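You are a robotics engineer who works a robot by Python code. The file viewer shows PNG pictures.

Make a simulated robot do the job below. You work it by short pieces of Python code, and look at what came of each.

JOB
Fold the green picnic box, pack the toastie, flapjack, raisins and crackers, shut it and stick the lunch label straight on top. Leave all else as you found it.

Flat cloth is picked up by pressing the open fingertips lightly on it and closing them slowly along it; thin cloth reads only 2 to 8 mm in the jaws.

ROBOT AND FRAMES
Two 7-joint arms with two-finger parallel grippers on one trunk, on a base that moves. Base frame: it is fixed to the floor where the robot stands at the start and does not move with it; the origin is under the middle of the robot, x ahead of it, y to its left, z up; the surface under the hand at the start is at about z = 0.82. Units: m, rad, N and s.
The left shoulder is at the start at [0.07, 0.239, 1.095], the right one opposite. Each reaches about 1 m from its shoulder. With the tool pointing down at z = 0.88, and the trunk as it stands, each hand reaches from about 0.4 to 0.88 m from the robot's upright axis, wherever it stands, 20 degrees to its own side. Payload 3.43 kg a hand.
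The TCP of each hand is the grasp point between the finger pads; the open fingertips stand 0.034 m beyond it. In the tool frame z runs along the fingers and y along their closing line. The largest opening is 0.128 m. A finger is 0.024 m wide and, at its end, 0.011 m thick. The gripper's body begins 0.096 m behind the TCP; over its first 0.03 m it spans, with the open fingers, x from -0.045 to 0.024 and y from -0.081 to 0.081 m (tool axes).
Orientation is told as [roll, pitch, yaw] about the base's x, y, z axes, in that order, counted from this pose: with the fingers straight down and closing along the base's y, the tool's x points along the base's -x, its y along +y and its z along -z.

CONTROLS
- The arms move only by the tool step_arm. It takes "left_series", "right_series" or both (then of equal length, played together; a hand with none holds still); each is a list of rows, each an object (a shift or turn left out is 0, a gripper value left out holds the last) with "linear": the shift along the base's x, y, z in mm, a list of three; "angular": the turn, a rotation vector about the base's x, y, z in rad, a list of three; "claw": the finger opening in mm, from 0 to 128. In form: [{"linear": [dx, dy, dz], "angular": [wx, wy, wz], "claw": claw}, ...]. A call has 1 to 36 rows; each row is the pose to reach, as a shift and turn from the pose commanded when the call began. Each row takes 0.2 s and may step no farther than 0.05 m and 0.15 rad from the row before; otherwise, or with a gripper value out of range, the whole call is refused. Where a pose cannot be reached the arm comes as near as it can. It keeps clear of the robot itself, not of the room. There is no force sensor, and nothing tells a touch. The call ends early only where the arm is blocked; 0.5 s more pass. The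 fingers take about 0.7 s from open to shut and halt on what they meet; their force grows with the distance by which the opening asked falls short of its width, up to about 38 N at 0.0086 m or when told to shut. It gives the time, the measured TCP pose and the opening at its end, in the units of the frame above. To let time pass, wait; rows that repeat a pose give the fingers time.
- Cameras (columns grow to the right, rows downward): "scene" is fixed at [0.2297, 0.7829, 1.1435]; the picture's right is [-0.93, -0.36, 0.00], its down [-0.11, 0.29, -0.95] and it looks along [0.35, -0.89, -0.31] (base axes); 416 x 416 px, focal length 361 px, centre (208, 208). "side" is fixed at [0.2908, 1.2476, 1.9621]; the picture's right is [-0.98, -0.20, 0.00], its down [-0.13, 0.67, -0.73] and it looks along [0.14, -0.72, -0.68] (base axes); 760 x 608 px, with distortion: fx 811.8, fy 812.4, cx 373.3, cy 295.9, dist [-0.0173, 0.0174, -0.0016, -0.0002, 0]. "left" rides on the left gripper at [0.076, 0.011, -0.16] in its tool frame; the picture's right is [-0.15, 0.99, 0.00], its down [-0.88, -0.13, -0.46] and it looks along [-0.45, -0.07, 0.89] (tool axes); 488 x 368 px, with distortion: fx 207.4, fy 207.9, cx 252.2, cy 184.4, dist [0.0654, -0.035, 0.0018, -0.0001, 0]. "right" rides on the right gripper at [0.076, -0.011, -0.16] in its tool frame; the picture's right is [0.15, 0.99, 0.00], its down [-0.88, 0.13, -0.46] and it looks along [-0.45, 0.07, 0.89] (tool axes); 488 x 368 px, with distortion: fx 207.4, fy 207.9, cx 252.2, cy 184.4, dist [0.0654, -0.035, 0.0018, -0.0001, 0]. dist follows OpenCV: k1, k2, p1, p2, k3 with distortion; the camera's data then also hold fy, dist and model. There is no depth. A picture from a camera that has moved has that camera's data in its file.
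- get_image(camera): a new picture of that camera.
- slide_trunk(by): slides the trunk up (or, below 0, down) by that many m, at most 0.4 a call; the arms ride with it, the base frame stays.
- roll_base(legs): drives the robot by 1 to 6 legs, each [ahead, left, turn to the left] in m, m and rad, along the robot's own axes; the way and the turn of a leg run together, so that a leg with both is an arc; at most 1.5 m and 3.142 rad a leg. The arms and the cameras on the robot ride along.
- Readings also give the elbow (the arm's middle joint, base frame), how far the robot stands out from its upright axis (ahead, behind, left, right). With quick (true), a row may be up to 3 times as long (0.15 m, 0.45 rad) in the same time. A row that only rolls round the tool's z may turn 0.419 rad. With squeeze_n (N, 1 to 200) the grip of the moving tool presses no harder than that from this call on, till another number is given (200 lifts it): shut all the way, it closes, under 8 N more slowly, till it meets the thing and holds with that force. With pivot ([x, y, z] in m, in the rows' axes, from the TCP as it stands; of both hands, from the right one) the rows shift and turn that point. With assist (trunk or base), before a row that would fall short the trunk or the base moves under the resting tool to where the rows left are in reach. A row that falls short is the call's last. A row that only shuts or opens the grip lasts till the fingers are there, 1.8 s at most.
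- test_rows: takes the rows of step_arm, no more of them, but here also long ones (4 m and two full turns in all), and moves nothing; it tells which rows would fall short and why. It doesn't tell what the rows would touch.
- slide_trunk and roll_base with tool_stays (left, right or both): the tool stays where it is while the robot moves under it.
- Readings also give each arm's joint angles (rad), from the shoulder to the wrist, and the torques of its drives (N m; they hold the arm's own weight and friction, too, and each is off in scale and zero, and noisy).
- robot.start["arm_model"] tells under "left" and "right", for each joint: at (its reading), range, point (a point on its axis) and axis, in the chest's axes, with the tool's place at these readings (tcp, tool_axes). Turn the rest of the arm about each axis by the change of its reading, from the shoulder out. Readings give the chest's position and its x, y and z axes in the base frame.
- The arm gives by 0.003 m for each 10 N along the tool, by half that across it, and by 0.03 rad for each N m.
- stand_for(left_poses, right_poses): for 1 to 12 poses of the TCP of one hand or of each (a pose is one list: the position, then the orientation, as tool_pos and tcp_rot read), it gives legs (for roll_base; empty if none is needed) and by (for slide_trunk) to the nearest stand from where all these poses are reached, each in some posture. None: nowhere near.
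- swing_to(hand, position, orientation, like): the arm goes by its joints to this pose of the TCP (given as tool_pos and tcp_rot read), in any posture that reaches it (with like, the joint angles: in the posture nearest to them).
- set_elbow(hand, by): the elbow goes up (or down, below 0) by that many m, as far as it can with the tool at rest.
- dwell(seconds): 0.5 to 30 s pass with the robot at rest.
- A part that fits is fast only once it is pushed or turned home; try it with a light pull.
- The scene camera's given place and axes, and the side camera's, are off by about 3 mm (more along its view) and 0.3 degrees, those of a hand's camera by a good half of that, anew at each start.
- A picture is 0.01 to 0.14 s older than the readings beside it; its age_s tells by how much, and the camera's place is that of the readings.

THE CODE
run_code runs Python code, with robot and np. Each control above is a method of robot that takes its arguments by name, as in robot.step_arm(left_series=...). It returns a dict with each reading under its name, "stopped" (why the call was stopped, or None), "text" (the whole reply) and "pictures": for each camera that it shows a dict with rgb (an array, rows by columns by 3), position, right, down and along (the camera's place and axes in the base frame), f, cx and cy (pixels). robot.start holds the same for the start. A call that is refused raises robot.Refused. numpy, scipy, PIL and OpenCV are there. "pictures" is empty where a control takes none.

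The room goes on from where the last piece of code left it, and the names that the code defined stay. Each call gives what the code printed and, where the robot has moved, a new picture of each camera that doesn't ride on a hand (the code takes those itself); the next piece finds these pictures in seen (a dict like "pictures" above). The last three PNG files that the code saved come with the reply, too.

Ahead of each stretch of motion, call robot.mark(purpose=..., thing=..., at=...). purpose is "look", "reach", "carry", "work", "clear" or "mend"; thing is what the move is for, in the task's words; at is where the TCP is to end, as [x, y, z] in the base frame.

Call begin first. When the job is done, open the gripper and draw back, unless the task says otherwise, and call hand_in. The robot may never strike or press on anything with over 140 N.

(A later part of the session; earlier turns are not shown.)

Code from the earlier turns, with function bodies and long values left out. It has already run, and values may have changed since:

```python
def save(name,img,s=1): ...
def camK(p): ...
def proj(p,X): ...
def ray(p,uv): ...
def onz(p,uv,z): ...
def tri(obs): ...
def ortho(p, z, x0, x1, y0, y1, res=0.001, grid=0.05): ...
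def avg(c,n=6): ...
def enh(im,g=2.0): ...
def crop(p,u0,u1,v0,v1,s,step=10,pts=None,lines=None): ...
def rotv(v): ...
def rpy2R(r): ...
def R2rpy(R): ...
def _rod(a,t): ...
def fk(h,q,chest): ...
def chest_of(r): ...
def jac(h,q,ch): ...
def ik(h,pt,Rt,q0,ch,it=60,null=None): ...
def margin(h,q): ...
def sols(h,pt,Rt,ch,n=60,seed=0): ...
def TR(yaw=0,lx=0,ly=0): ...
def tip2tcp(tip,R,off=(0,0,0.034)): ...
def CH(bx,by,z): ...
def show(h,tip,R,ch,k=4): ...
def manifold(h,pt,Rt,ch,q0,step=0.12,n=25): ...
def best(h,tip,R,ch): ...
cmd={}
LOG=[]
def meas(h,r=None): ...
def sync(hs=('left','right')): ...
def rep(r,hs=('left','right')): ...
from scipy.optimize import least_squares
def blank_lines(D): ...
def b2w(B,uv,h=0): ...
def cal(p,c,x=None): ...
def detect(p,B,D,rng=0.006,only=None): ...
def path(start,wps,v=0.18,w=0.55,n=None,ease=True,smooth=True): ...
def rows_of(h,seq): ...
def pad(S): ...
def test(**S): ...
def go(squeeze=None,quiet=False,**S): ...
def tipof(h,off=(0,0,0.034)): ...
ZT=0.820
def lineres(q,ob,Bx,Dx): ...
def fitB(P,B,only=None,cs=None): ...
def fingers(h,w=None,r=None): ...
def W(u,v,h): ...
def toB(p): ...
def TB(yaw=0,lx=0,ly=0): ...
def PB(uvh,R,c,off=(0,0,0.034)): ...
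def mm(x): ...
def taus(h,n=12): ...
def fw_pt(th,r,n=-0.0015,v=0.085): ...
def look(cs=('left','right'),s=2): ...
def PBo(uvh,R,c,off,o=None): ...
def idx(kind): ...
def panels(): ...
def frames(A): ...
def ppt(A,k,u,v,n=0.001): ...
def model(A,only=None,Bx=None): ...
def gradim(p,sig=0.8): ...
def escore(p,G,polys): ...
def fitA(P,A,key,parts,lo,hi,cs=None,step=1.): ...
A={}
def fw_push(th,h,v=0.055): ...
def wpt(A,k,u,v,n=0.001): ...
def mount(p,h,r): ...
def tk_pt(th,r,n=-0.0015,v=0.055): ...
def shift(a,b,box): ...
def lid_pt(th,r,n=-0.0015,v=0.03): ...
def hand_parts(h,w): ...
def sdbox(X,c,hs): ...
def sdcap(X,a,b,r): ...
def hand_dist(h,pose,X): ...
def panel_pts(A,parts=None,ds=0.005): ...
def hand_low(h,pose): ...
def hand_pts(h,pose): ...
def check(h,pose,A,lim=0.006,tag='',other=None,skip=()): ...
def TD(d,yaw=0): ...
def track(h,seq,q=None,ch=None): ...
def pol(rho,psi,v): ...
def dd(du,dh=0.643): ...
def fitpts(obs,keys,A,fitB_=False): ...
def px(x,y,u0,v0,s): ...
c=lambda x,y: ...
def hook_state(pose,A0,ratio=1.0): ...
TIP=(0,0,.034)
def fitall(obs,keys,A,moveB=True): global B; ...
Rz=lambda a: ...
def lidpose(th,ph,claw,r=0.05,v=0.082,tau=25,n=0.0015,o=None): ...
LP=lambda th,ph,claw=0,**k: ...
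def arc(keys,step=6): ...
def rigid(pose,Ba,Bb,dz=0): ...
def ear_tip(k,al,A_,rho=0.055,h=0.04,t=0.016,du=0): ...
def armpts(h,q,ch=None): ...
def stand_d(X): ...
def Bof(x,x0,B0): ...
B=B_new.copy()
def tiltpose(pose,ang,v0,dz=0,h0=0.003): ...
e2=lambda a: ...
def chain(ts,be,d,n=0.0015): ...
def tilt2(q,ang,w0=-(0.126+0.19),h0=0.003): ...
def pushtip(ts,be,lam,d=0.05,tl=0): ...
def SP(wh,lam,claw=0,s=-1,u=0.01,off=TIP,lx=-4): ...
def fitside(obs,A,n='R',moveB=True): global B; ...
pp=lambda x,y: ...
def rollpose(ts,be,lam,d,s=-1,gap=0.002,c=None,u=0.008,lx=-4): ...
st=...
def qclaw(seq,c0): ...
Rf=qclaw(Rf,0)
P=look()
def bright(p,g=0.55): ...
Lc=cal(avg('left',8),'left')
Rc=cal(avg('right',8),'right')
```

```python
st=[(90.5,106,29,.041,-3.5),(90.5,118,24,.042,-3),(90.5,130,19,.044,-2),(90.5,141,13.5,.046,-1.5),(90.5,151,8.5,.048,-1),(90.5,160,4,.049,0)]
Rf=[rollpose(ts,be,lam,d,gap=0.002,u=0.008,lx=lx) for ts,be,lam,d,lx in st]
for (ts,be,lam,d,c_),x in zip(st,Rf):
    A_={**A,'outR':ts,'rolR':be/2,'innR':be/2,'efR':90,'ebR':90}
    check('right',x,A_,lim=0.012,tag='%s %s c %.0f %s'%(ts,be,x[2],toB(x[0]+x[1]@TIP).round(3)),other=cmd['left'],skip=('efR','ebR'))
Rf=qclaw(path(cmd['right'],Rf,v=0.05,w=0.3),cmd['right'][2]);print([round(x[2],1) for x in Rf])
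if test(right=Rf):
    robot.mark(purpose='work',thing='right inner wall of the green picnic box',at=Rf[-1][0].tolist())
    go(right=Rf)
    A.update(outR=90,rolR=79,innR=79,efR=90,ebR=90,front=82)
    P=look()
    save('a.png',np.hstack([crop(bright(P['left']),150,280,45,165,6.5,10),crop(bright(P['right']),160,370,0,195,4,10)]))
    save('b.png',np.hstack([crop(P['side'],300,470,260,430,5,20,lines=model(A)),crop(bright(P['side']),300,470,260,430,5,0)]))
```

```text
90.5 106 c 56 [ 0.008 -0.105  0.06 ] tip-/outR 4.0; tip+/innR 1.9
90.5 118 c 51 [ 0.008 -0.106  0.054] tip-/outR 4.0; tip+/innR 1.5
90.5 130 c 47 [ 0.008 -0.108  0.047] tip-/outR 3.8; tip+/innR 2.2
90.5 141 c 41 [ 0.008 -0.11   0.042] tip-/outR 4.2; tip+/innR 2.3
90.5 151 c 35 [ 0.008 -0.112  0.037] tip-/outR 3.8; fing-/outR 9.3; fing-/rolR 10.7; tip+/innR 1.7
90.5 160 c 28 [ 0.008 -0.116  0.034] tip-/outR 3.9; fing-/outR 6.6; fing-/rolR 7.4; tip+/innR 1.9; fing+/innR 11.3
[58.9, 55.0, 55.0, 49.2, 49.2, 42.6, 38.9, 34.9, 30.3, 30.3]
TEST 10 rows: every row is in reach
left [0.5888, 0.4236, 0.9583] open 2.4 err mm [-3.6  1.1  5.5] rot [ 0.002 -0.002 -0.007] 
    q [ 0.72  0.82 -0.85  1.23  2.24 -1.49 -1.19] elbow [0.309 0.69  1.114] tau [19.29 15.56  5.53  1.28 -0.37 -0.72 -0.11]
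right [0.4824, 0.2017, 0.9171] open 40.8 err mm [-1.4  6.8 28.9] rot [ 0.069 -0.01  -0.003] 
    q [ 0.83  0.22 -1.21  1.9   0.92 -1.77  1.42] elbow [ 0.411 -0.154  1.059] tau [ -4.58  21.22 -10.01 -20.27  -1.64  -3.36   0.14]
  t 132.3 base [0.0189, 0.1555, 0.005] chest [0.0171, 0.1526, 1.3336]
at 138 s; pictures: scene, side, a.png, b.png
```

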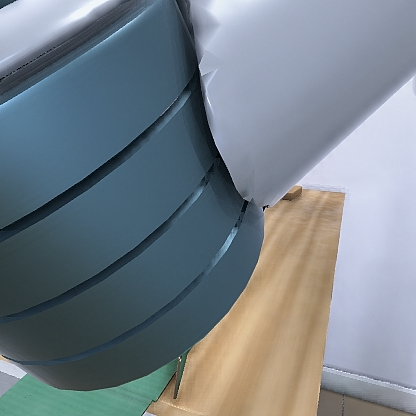

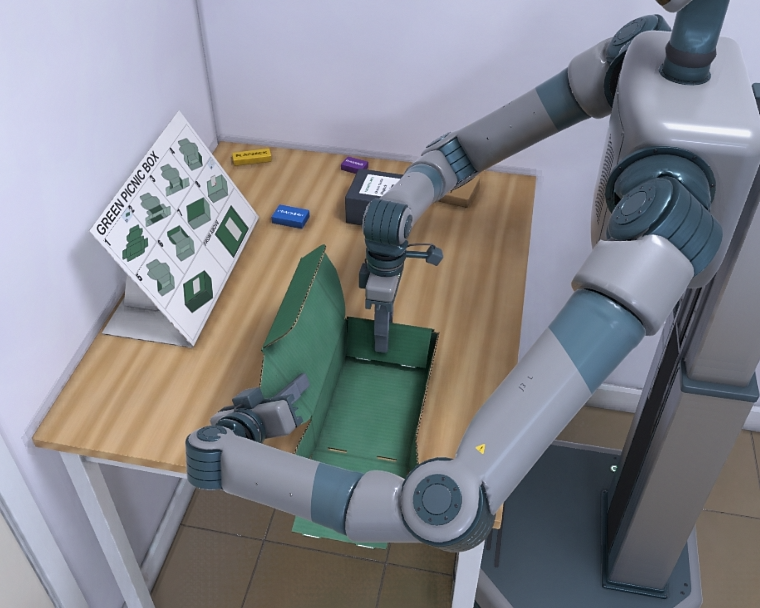

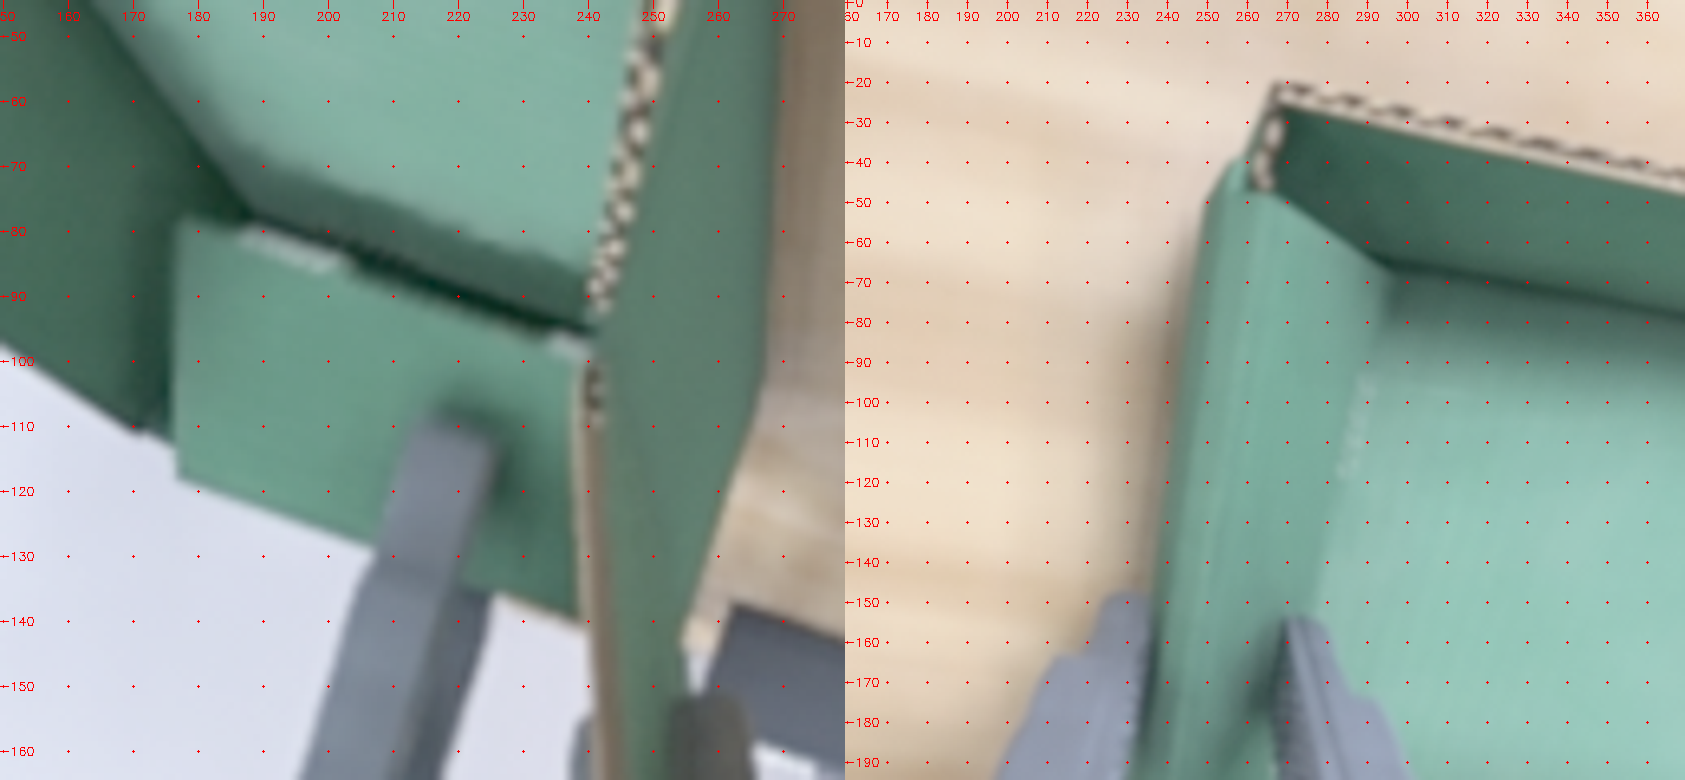

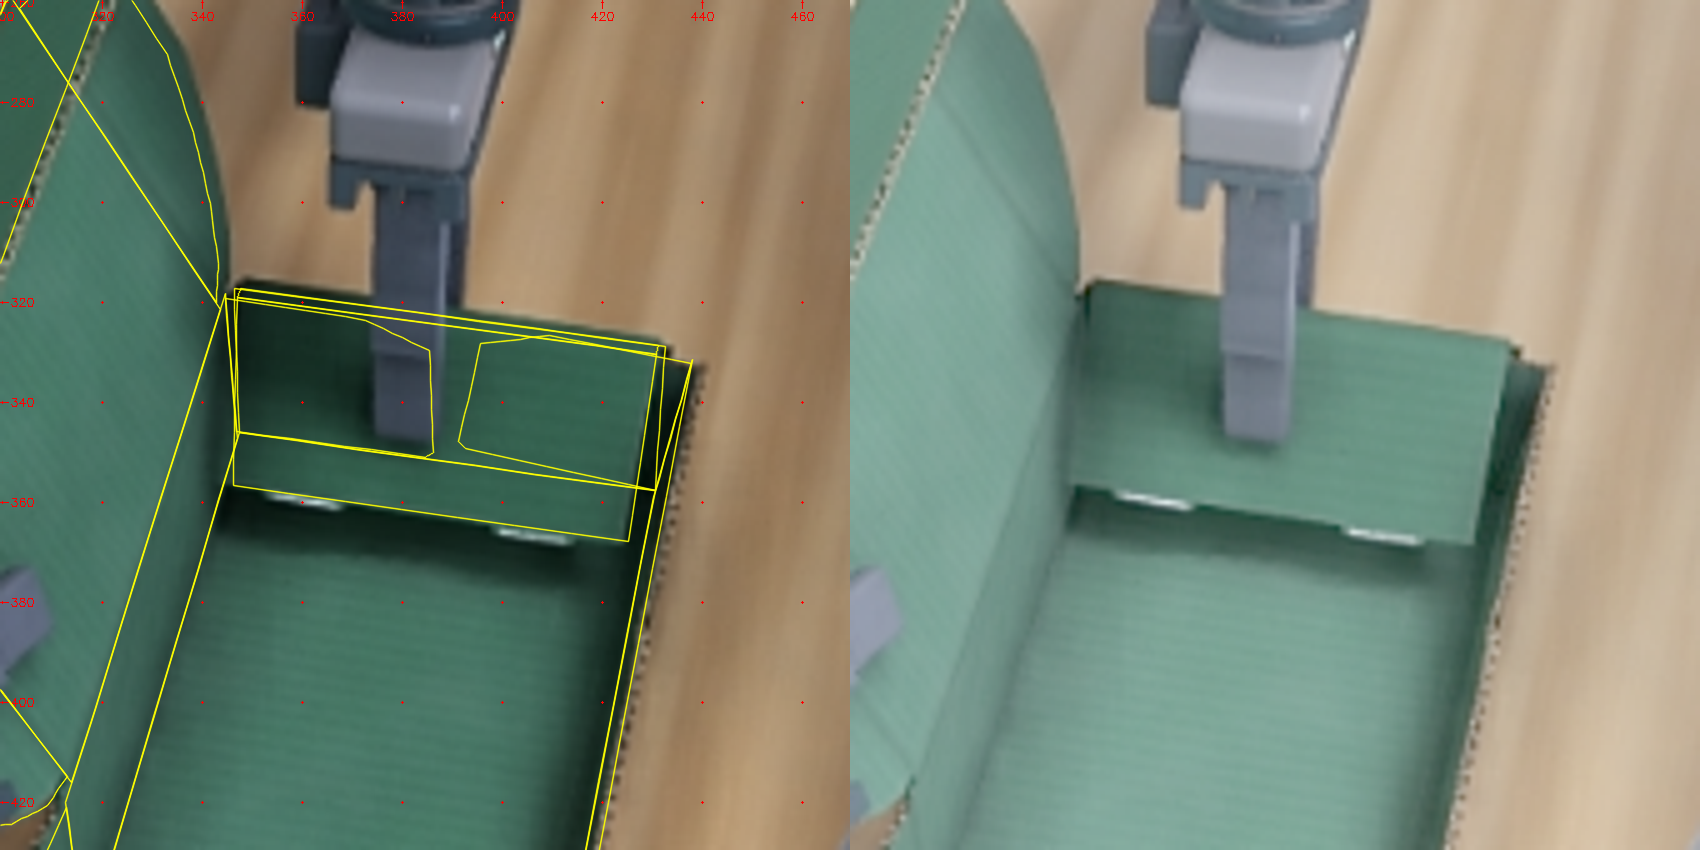

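```python
Pj=P
pm,Rm=meas('right')
ease=[pm+[0,0,-0.003],Rm,41.]
robot.mark(purpose='mend',thing='right inner wall of the green picnic box',at=ease[0].tolist())
go(right=path(cmd['right'],[ease],n=3))
P=look()
Lc=cal(avg('left',8),'left');Rc=cal(avg('right',8),'right')
save('a.png',np.hstack([crop(bright(Lc),150,280,45,165,6.5,10),crop(bright(Rc),160,370,0,195,4,10)]))
save('b.png',np.hstack([crop(bright(Pj['right']),230,310,10,90,10,10),crop(bright(Rc),230,310,10,90,10,10)]))
```

```text
left [0.5911, 0.4241, 0.9585] open 2.4 err mm [-1.3  1.6  5.7] rot [-0.006  0.002 -0.004] 
    q [ 0.71  0.83 -0.84  1.25  2.25 -1.48 -1.19] elbow [0.306 0.693 1.116] tau [19.01 12.46  4.26  1.64 -0.36 -0.64 -0.2 ]
right [0.4815, 0.201, 0.9135] open 41.3 err mm [-0.9 -0.7 -0.6] rot [-0.005  0.003 -0.003] 
    q [ 0.83  0.21 -1.21  1.92  0.91 -1.78  1.44] elbow [ 0.409 -0.148  1.055] tau [28.25 -2.79  8.01  6.26  0.01  0.89  0.1 ]
  t 139.7 base [0.019, 0.1554, 0.004] chest [0.0238, 0.1542, 1.3333]
at 140 s; pictures: scene, side, a.png, b.png
```

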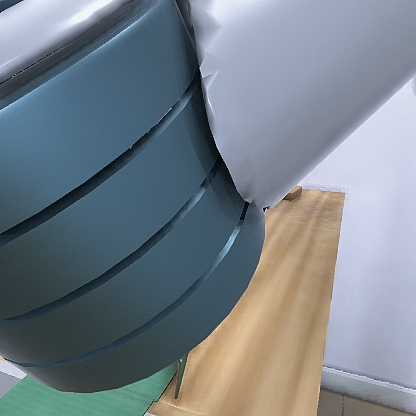

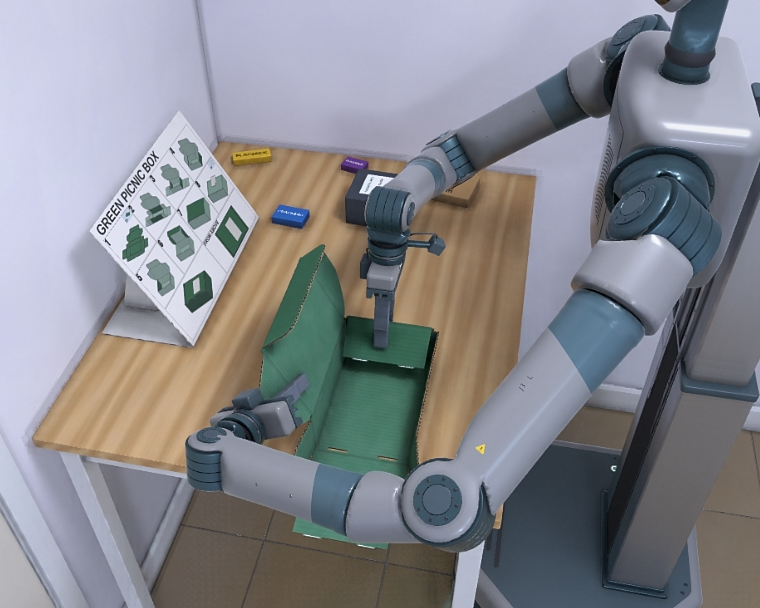

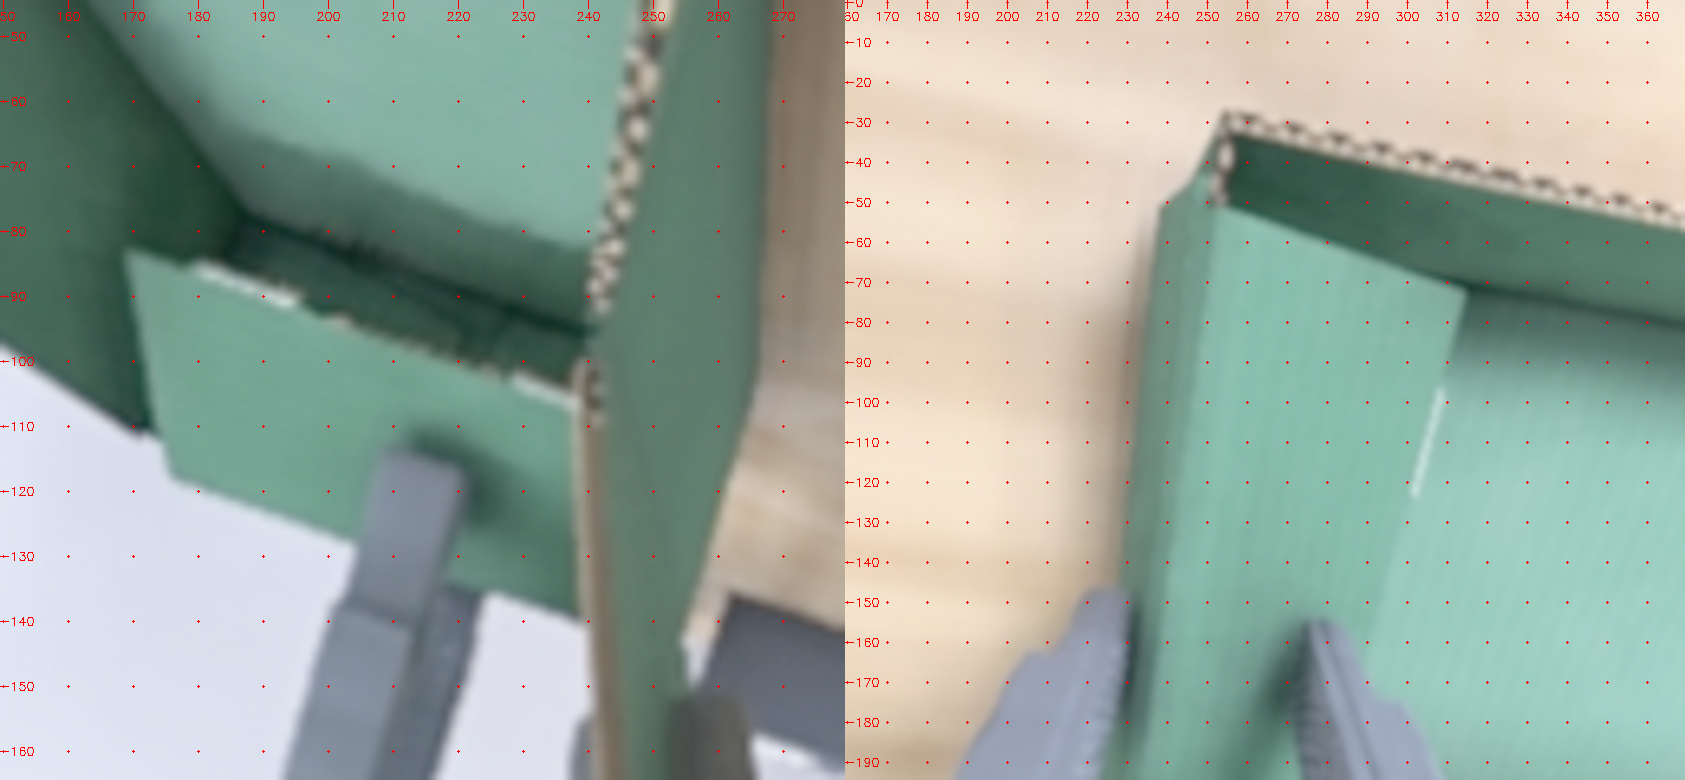

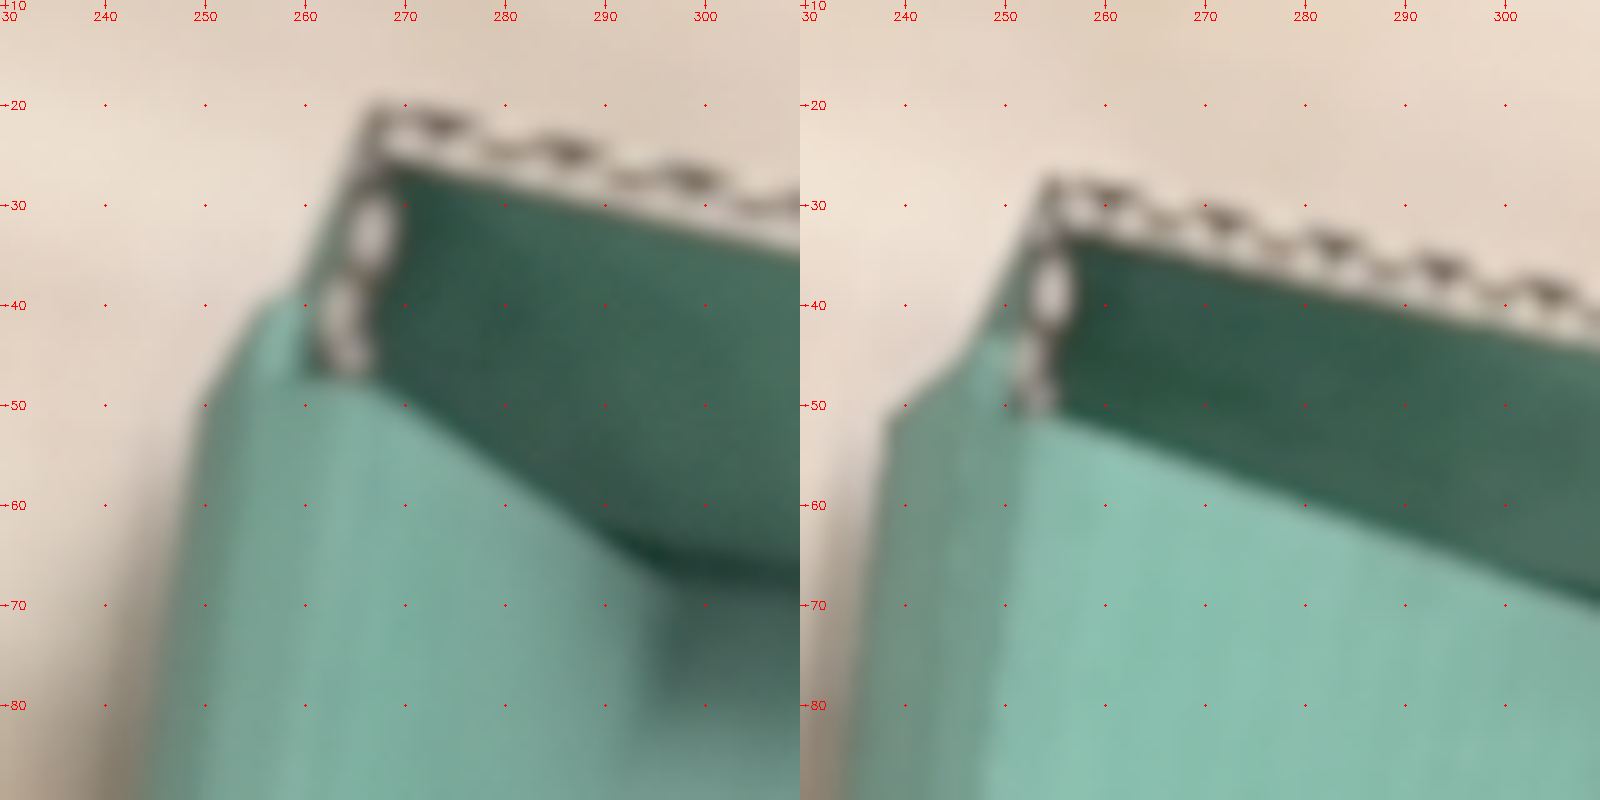

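```python
def tool_from_cam(p,h='right'):
    """TCP pose at the time of a hand picture, by comparing with the present one"""
    now=cal(robot.get_image(camera=h)['pictures'][h],h);pm,Rm=meas(h)
    Rn=np.array([now['right'],now['down'],now['along']]).T;Rp=np.array([p['right'],p['down'],p['along']]).T;dR=Rp@Rn.T
    return np.array(p['position'])+dR@(pm-now['position']),dR@Rm
pj,Rj=tool_from_cam(Pj['right']);print('stall pic TCP',pj.round(4),'tip',toB(pj+Rj@TIP).round(4),'lean',np.degrees(np.arcsin(Rj[1,2])).round(1))
pn,Rn=meas('right');print('now',pn,toB(pn+Rn@TIP).round(4),np.degrees(np.arcsin(Rn[1,2])).round(1))
print(LOG[-2])
def fit3(obs,A):
    def f(x):
        A_={**A,'outR':x[0],'rolR':x[1],'innR':x[2],'front':x[3]};Bx=np.r_[x[4:7],B[3]];o=[]
        for p,uv,k,q in obs:
            X=ppt(A_,k,*q);Y=b2w(Bx,X[:2])[0];Y[2]=ZT+X[2];o.append(proj(p,Y)-np.array(uv))
        return np.r_[np.concatenate(o),(x[4:7]-B[:3])*[300,300,50]]
    s=least_squares(f,[90,60,60,80]+list(B[:3]),x_scale=[.3,1,1,.3,1e-3,1e-3,3e-3]);print(s.x.round(3).tolist(),s.fun.round(1));return s.x
pl=lambda x,y:px(x,y,150,45,6.5);pr=lambda x,y:px(x-845,y,160,0,4);ps=lambda x,y:px(x-850,y,300,260,5);pz=lambda x,y:px(x,y,230,10,10)
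oj=[(Pj['left'],pl(178,218),'innR',(-.076,-.288,-.0005)),(Pj['left'],pl(177,478),'innR',(-.079,-.2105,-.0005)),(Pj['right'],pz(665,590),'innR',(-.076,-.288,-.0005)),(Pj['right'],pz(367,377),'innR',(-.079,-.2105,-.0005)),
 (Pj['side'],ps(1472,543),'innR',(-.076,-.288,-.0005)),(Pj['side'],ps(1072,485),'innR',(.076,-.288,-.0005)),(Pj['right'],pz(365,105),'front',(-.159,-.124,-.0005)),(Pj['right'],pz(255,300),'outR',(-.0815,-.2045,-.0005))]
xj=fit3(oj,A)
on=[(Lc,pl(126,250),'innR',(-.076,-.288,-.0005)),(Lc,pl(172,478),'innR',(-.079,-.2105,-.0005)),(Rc,pr(1466,291),'innR',(-.076,-.288,-.0005)),(Rc,pz(1040-800,412),'innR',(-.079,-.2105,-.0005)),(Rc,pz(1045-800,175),'front',(-.159,-.124,-.0005)),(Rc,pz(980-800,335),'outR',(-.0815,-.2045,-.0005))]
xn=fit3(on,A)
save('a.png',np.hstack([crop(bright(Pj['right']),150,400,100,300,3.6,0),crop(bright(Rc),150,400,100,300,3.6,0)]))
```

```text
stall pic TCP [0.483 0.195 0.891] tip [ 0.008 -0.115  0.038] lean 4.2
now [0.481 0.201 0.913] [ 0.006 -0.107  0.06 ] 7.7
clock: 132.3
left_tool_pos: [0.5888, 0.4236, 0.9583]
left_tcp_rot: [-0.874, -0.94, -0.809]
left_opening: 0.0024
left_joint angles: [0.716, 0.824, -0.846, 1.232, 2.243, -1.487, -1.189]
left_joint torques: [19.29, 15.56, 5.53, 1.28, -0.37, -0.72, -0.11]
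left_elbow: [0.3093, 0.6904, 1.1144]
right_tool_pos: [0.4824, 0.2017, 0.9171]
right_tcp_rot: [0.139, -0.01, 0.005]
right_opening: 0.0408
right_joint angles: [0.833, 0.215, -1.208, 1.902, 0.92, -1.772, 1.424]
right_joint torques: [-4.58, 21.22, -10.01, -20.27, -1.64, -3.36, 0.14]
right_elbow: [0.4108, -0.1538, 1.0592]
right joints allow a turn about the tool's z of: [1.745, -4.712]
trunk travel left (down, up): [-0.814, 0.126]
robot x, y, heading: [0.0189, 0.1555, 0.005]
stands out: [0.665, 0.299, 0.622, 0.371]
chest position: [0.0171, 0.1526, 1.3336]
chest axes: [[1.0, -0.0025, 0.0017], [0.0025, 1.0, -0.0009], [-0.0017, 0.0009, 1.0]]
[89.155, 32.103, 118.478, 82.975, 0.474, 0.312, -0.001] [ 3.4 -2.8 -0.2 -0.7  1.8 -1.3 -0.8 -0.2  1.6 -0.9  2.  -1.1  0.   0.   0.2  1.5 -0.2 -0.3 -0.4]
[90.324, 8.592, 115.002, 83.243, 0.475, 0.312, -0.018] [-1.  -1.6 -1.3 -1.4  0.3  0.1 -0.8 -1.1  0.   0.  -0.3  1.9  0.1 -0.2 -1.3]
at 140 s; pictures: a.png
```

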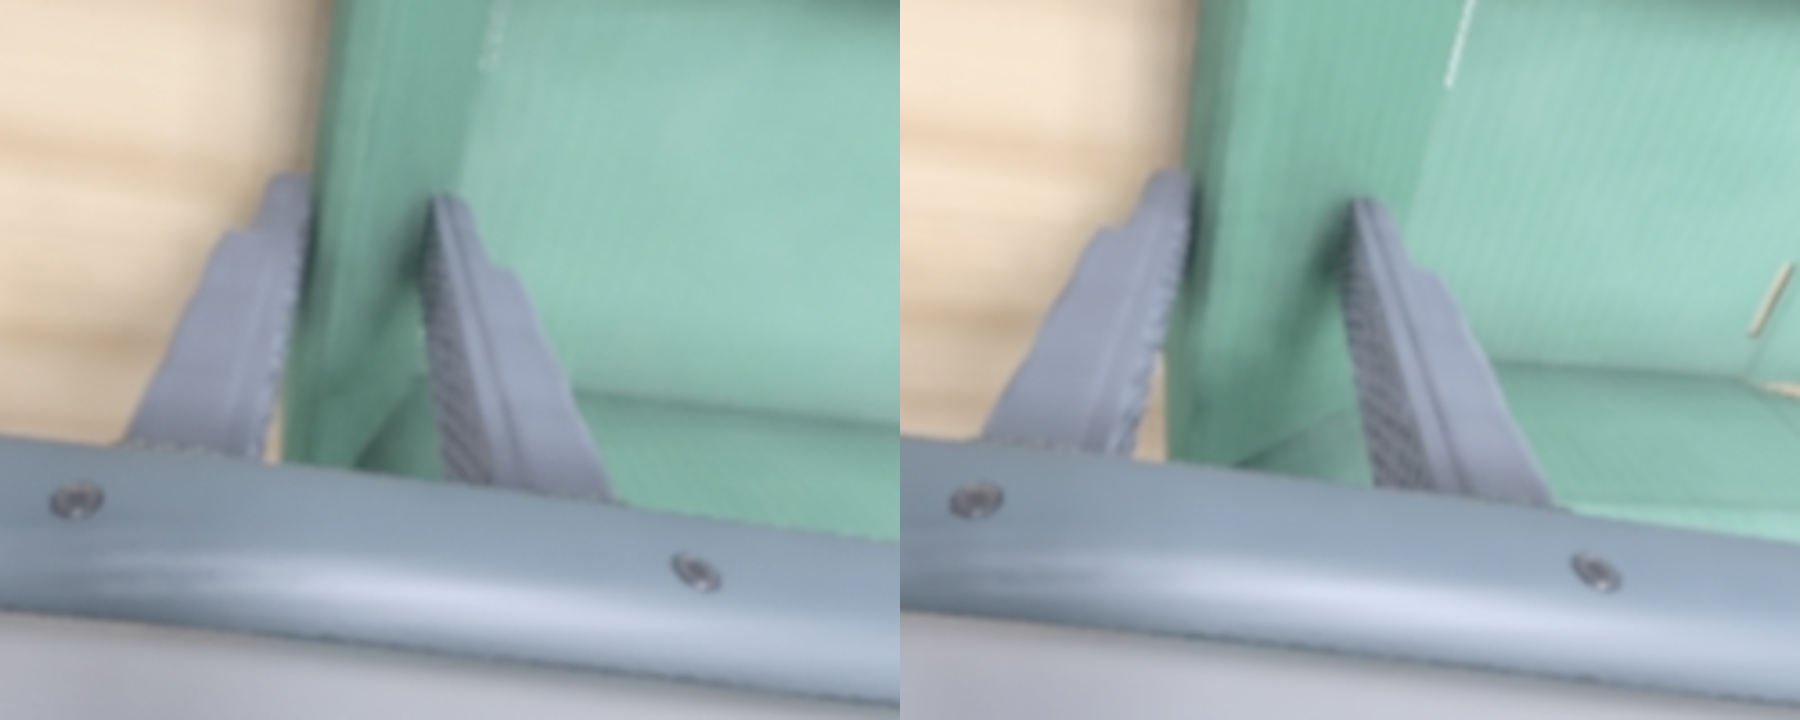

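```python
def now():
    r=robot.get_image(camera='right');return r
def errz(h='right'): return (meas(h)[0]-cmd[h][0])*1000
st=[(90,133,7,.043,0),(90,142,6,.046,0),(90,151,4.5,.048,0),(90,160,3,.049,0)]
tg=[rollpose(ts,be,lam,d,gap=0.002,u=0.008,lx=lx) for ts,be,lam,d,lx in st]
print([(toB(x[0]+x[1]@TIP).round(4),round(x[2],1)) for x in tg])
tg[0][2]=41.;tg[1][2]=41.
robot.mark(purpose='work',thing='right inner wall of the green picnic box',at=tg[-1][0].tolist())
go(right=qclaw(path(cmd['right'],tg[:2],n=4,ease=False),41.))
if errz()[2]<8: go(right=qclaw(path(cmd['right'],tg[2:],n=4,ease=False),cmd['right'][2]))
print(list(now().keys()))
P=look()
save('a.png',np.hstack([crop(bright(P['left']),150,280,45,165,6.5,10),crop(bright(P['right']),160,370,0,195,4,10)]))
save('b.png',np.hstack([crop(P['side'],300,470,260,430,5,20),crop(bright(P['right']),230,310,0,80,10.625,10)]))
```

```text
[(array([ 0.008, -0.109,  0.051]), np.float64(41.8)), (array([ 0.008, -0.11 ,  0.044]), np.float64(38.9)), (array([ 0.008, -0.113,  0.039]), np.float64(34.0)), (array([ 0.008, -0.116,  0.035]), np.float64(27.6))]
left [0.5925, 0.4227, 0.9574] open 2.4 err mm [0.1 0.2 4.6] rot [-0.002  0.    -0.003] 
    q [ 0.71  0.83 -0.84  1.25  2.25 -1.48 -1.18] elbow [0.306 0.693 1.116] tau [17.07 13.86  3.79  1.28 -0.48 -0.82 -0.27]
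right [0.4827, 0.1996, 0.8975] open 41.0 err mm [-1.1  0.5 -0.8] rot [0.    0.002 0.001] 
    q [ 0.82  0.2  -1.23  1.87  0.9  -1.78  1.42] elbow [ 0.408 -0.143  1.048] tau [27.1  -0.97  7.2   5.73 -0.09 -0.05  0.1 ]
  t 141.0 base [0.019, 0.1555, 0.004] chest [0.0235, 0.1543, 1.3332]
left [0.5925, 0.423, 0.9573] open 2.4 err mm [0.1 0.5 4.5] rot [-0.004  0.001 -0.002] 
    q [ 0.71  0.83 -0.84  1.25  2.25 -1.48 -1.18] elbow [0.306 0.693 1.116] tau [19.88 13.82  3.04  2.03 -0.37 -0.71 -0.11]
right [0.4828, 0.1968, 0.8879] open 27.6 err mm [-1.   1.5 -0.8] rot [ 0.001 -0.004 -0.004] 
    q [ 0.85  0.2  -1.29  1.85  0.9  -1.78  1.45] elbow [ 0.414 -0.142  1.06 ] tau [26.65 -0.41  7.02  3.79  0.01 -0.12  0.37]
  t 142.2 base [0.019, 0.1555, 0.004] chest [0.0234, 0.1544, 1.3335]
['stopped', 'text', 'taken', 'pictures']
at 142 s; pictures: scene, side, a.png, b.png
```

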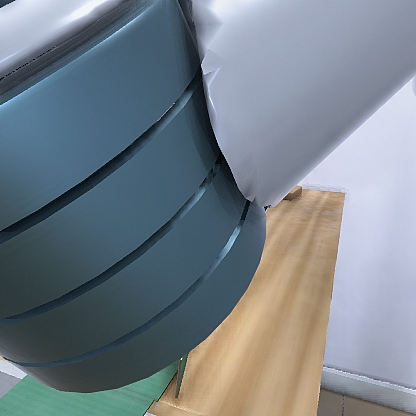

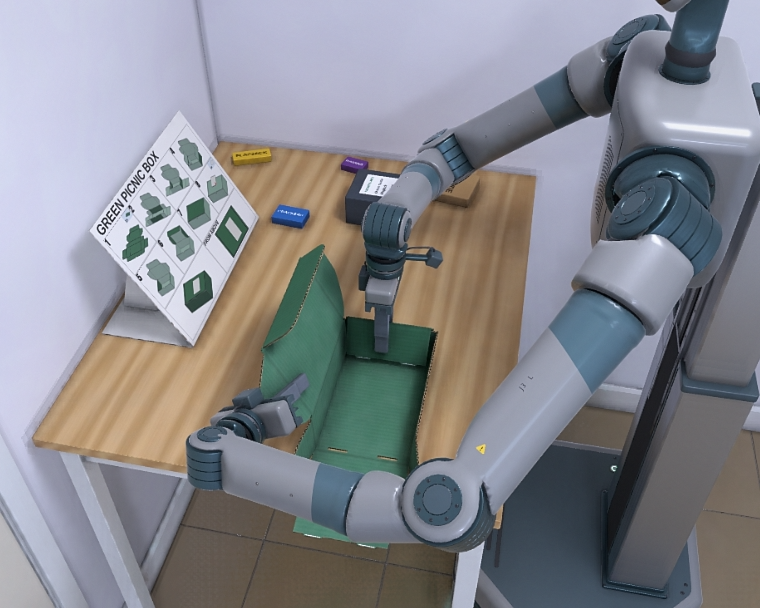

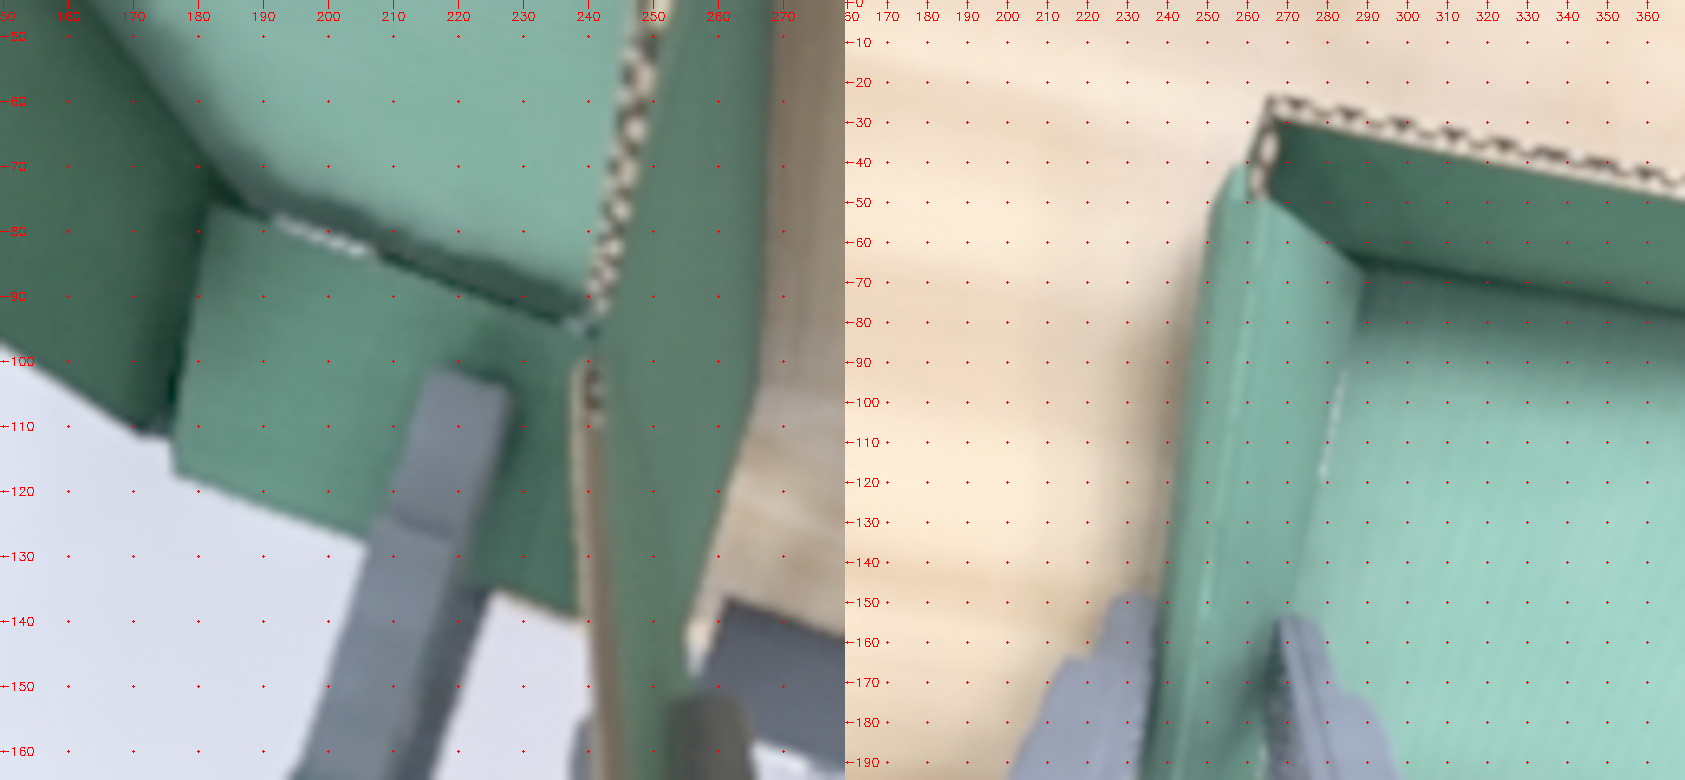

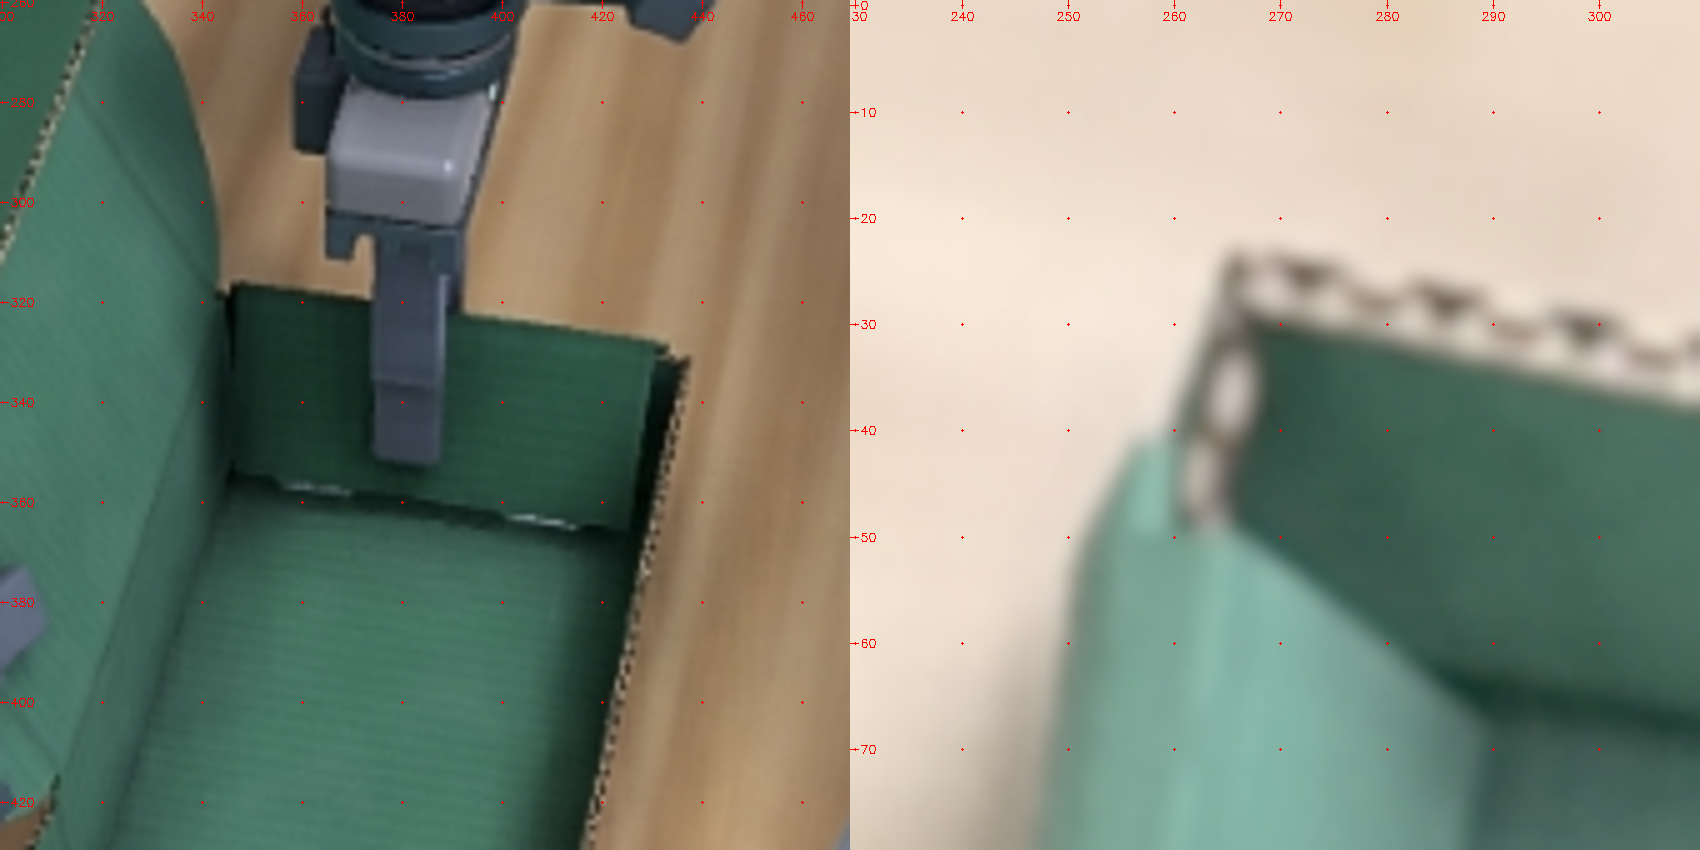

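```python
tg=[rollpose(90,167,2,.049,gap=0.001,u=0.008,lx=0),rollpose(90,174,1,.049,gap=0.0005,u=0.008,lx=0),PB((0.008,-0.1230,0.0335),TB(0,0,0),9)]
print([(toB(x[0]+x[1]@TIP).round(4),round(x[2],1)) for x in tg])
fin=[tg[-1][0],tg[-1][1],0]
robot.mark(purpose='work',thing='right inner wall of the green picnic box',at=tg[-1][0].tolist())
r=go(right=tg+[fin])
print(r['text'])
P=look()
save('a.png',np.hstack([crop(bright(P['left']),150,280,45,165,6.5,10),crop(bright(P['right']),160,370,0,195,4,10)]))
save('b.png',np.hstack([crop(bright(P['side']),330,450,300,400,8.5,20),crop(bright(P['right']),230,310,0,80,10.625,10)]))
```

```text
[(array([ 0.008, -0.118,  0.033]), np.float64(21.0)), (array([ 0.008, -0.121,  0.032]), np.float64(14.6)), (array([ 0.008, -0.123,  0.034]), 9)]
left [0.5925, 0.4231, 0.9573] open 2.4 err mm [0.1 0.6 4.5] rot [-0.003  0.003  0.   ] 
    q [ 0.71  0.83 -0.84  1.25  2.25 -1.48 -1.18] elbow [0.305 0.69  1.115] tau [17.95 11.8   4.16  1.87 -0.28 -0.75 -0.23]
right [0.4838, 0.1901, 0.8871] open 8.1 err mm [-0.1  0.2 -0.4] rot [ 0.003 -0.001 -0.006] 
    q [ 0.91  0.2  -1.36  1.84  0.94 -1.77  1.49] elbow [ 0.428 -0.142  1.078] tau [28.23 -2.82  8.04  5.84  0.2   0.3   0.12]
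  t 143.6 base [0.019, 0.1555, 0.004] chest [0.0238, 0.1542, 1.3337]
clock: 143.6
left_tool_pos: [0.5925, 0.4231, 0.9573]
left_tcp_rot: [-0.885, -0.94, -0.793]
left_opening: 0.0024
left_joint angles: [0.707, 0.833, -0.841, 1.251, 2.248, -1.477, -1.182]
left_joint torques: [17.95, 11.8, 4.16, 1.87, -0.28, -0.75, -0.23]
left_elbow: [0.3054, 0.6896, 1.1153]
right_tool_pos: [0.4838, 0.1901, 0.8871]
right_tcp_rot: [0.003, -0.001, 0.002]
right_opening: 0.0081
right_joint angles: [0.908, 0.202, -1.361, 1.836, 0.944, -1.768, 1.494]
right_joint torques: [28.23, -2.82, 8.04, 5.84, 0.2, 0.3, 0.12]
right_elbow: [0.4279, -0.1416, 1.0781]
right joints allow a turn about the tool's z of: [1.745, -4.712]
trunk travel left (down, up): [-0.814, 0.126]
robot x, y, heading: [0.019, 0.1555, 0.004]
stands out: [0.667, 0.299, 0.625, 0.357]
chest position: [0.0238, 0.1542, 1.3337]
chest axes: [[1.0, -0.0028, -0.0034], [0.0028, 1.0, -0.0012], [0.0034, 0.0012, 1.0]]
at 144 s; pictures: scene, side, a.png, b.png
```

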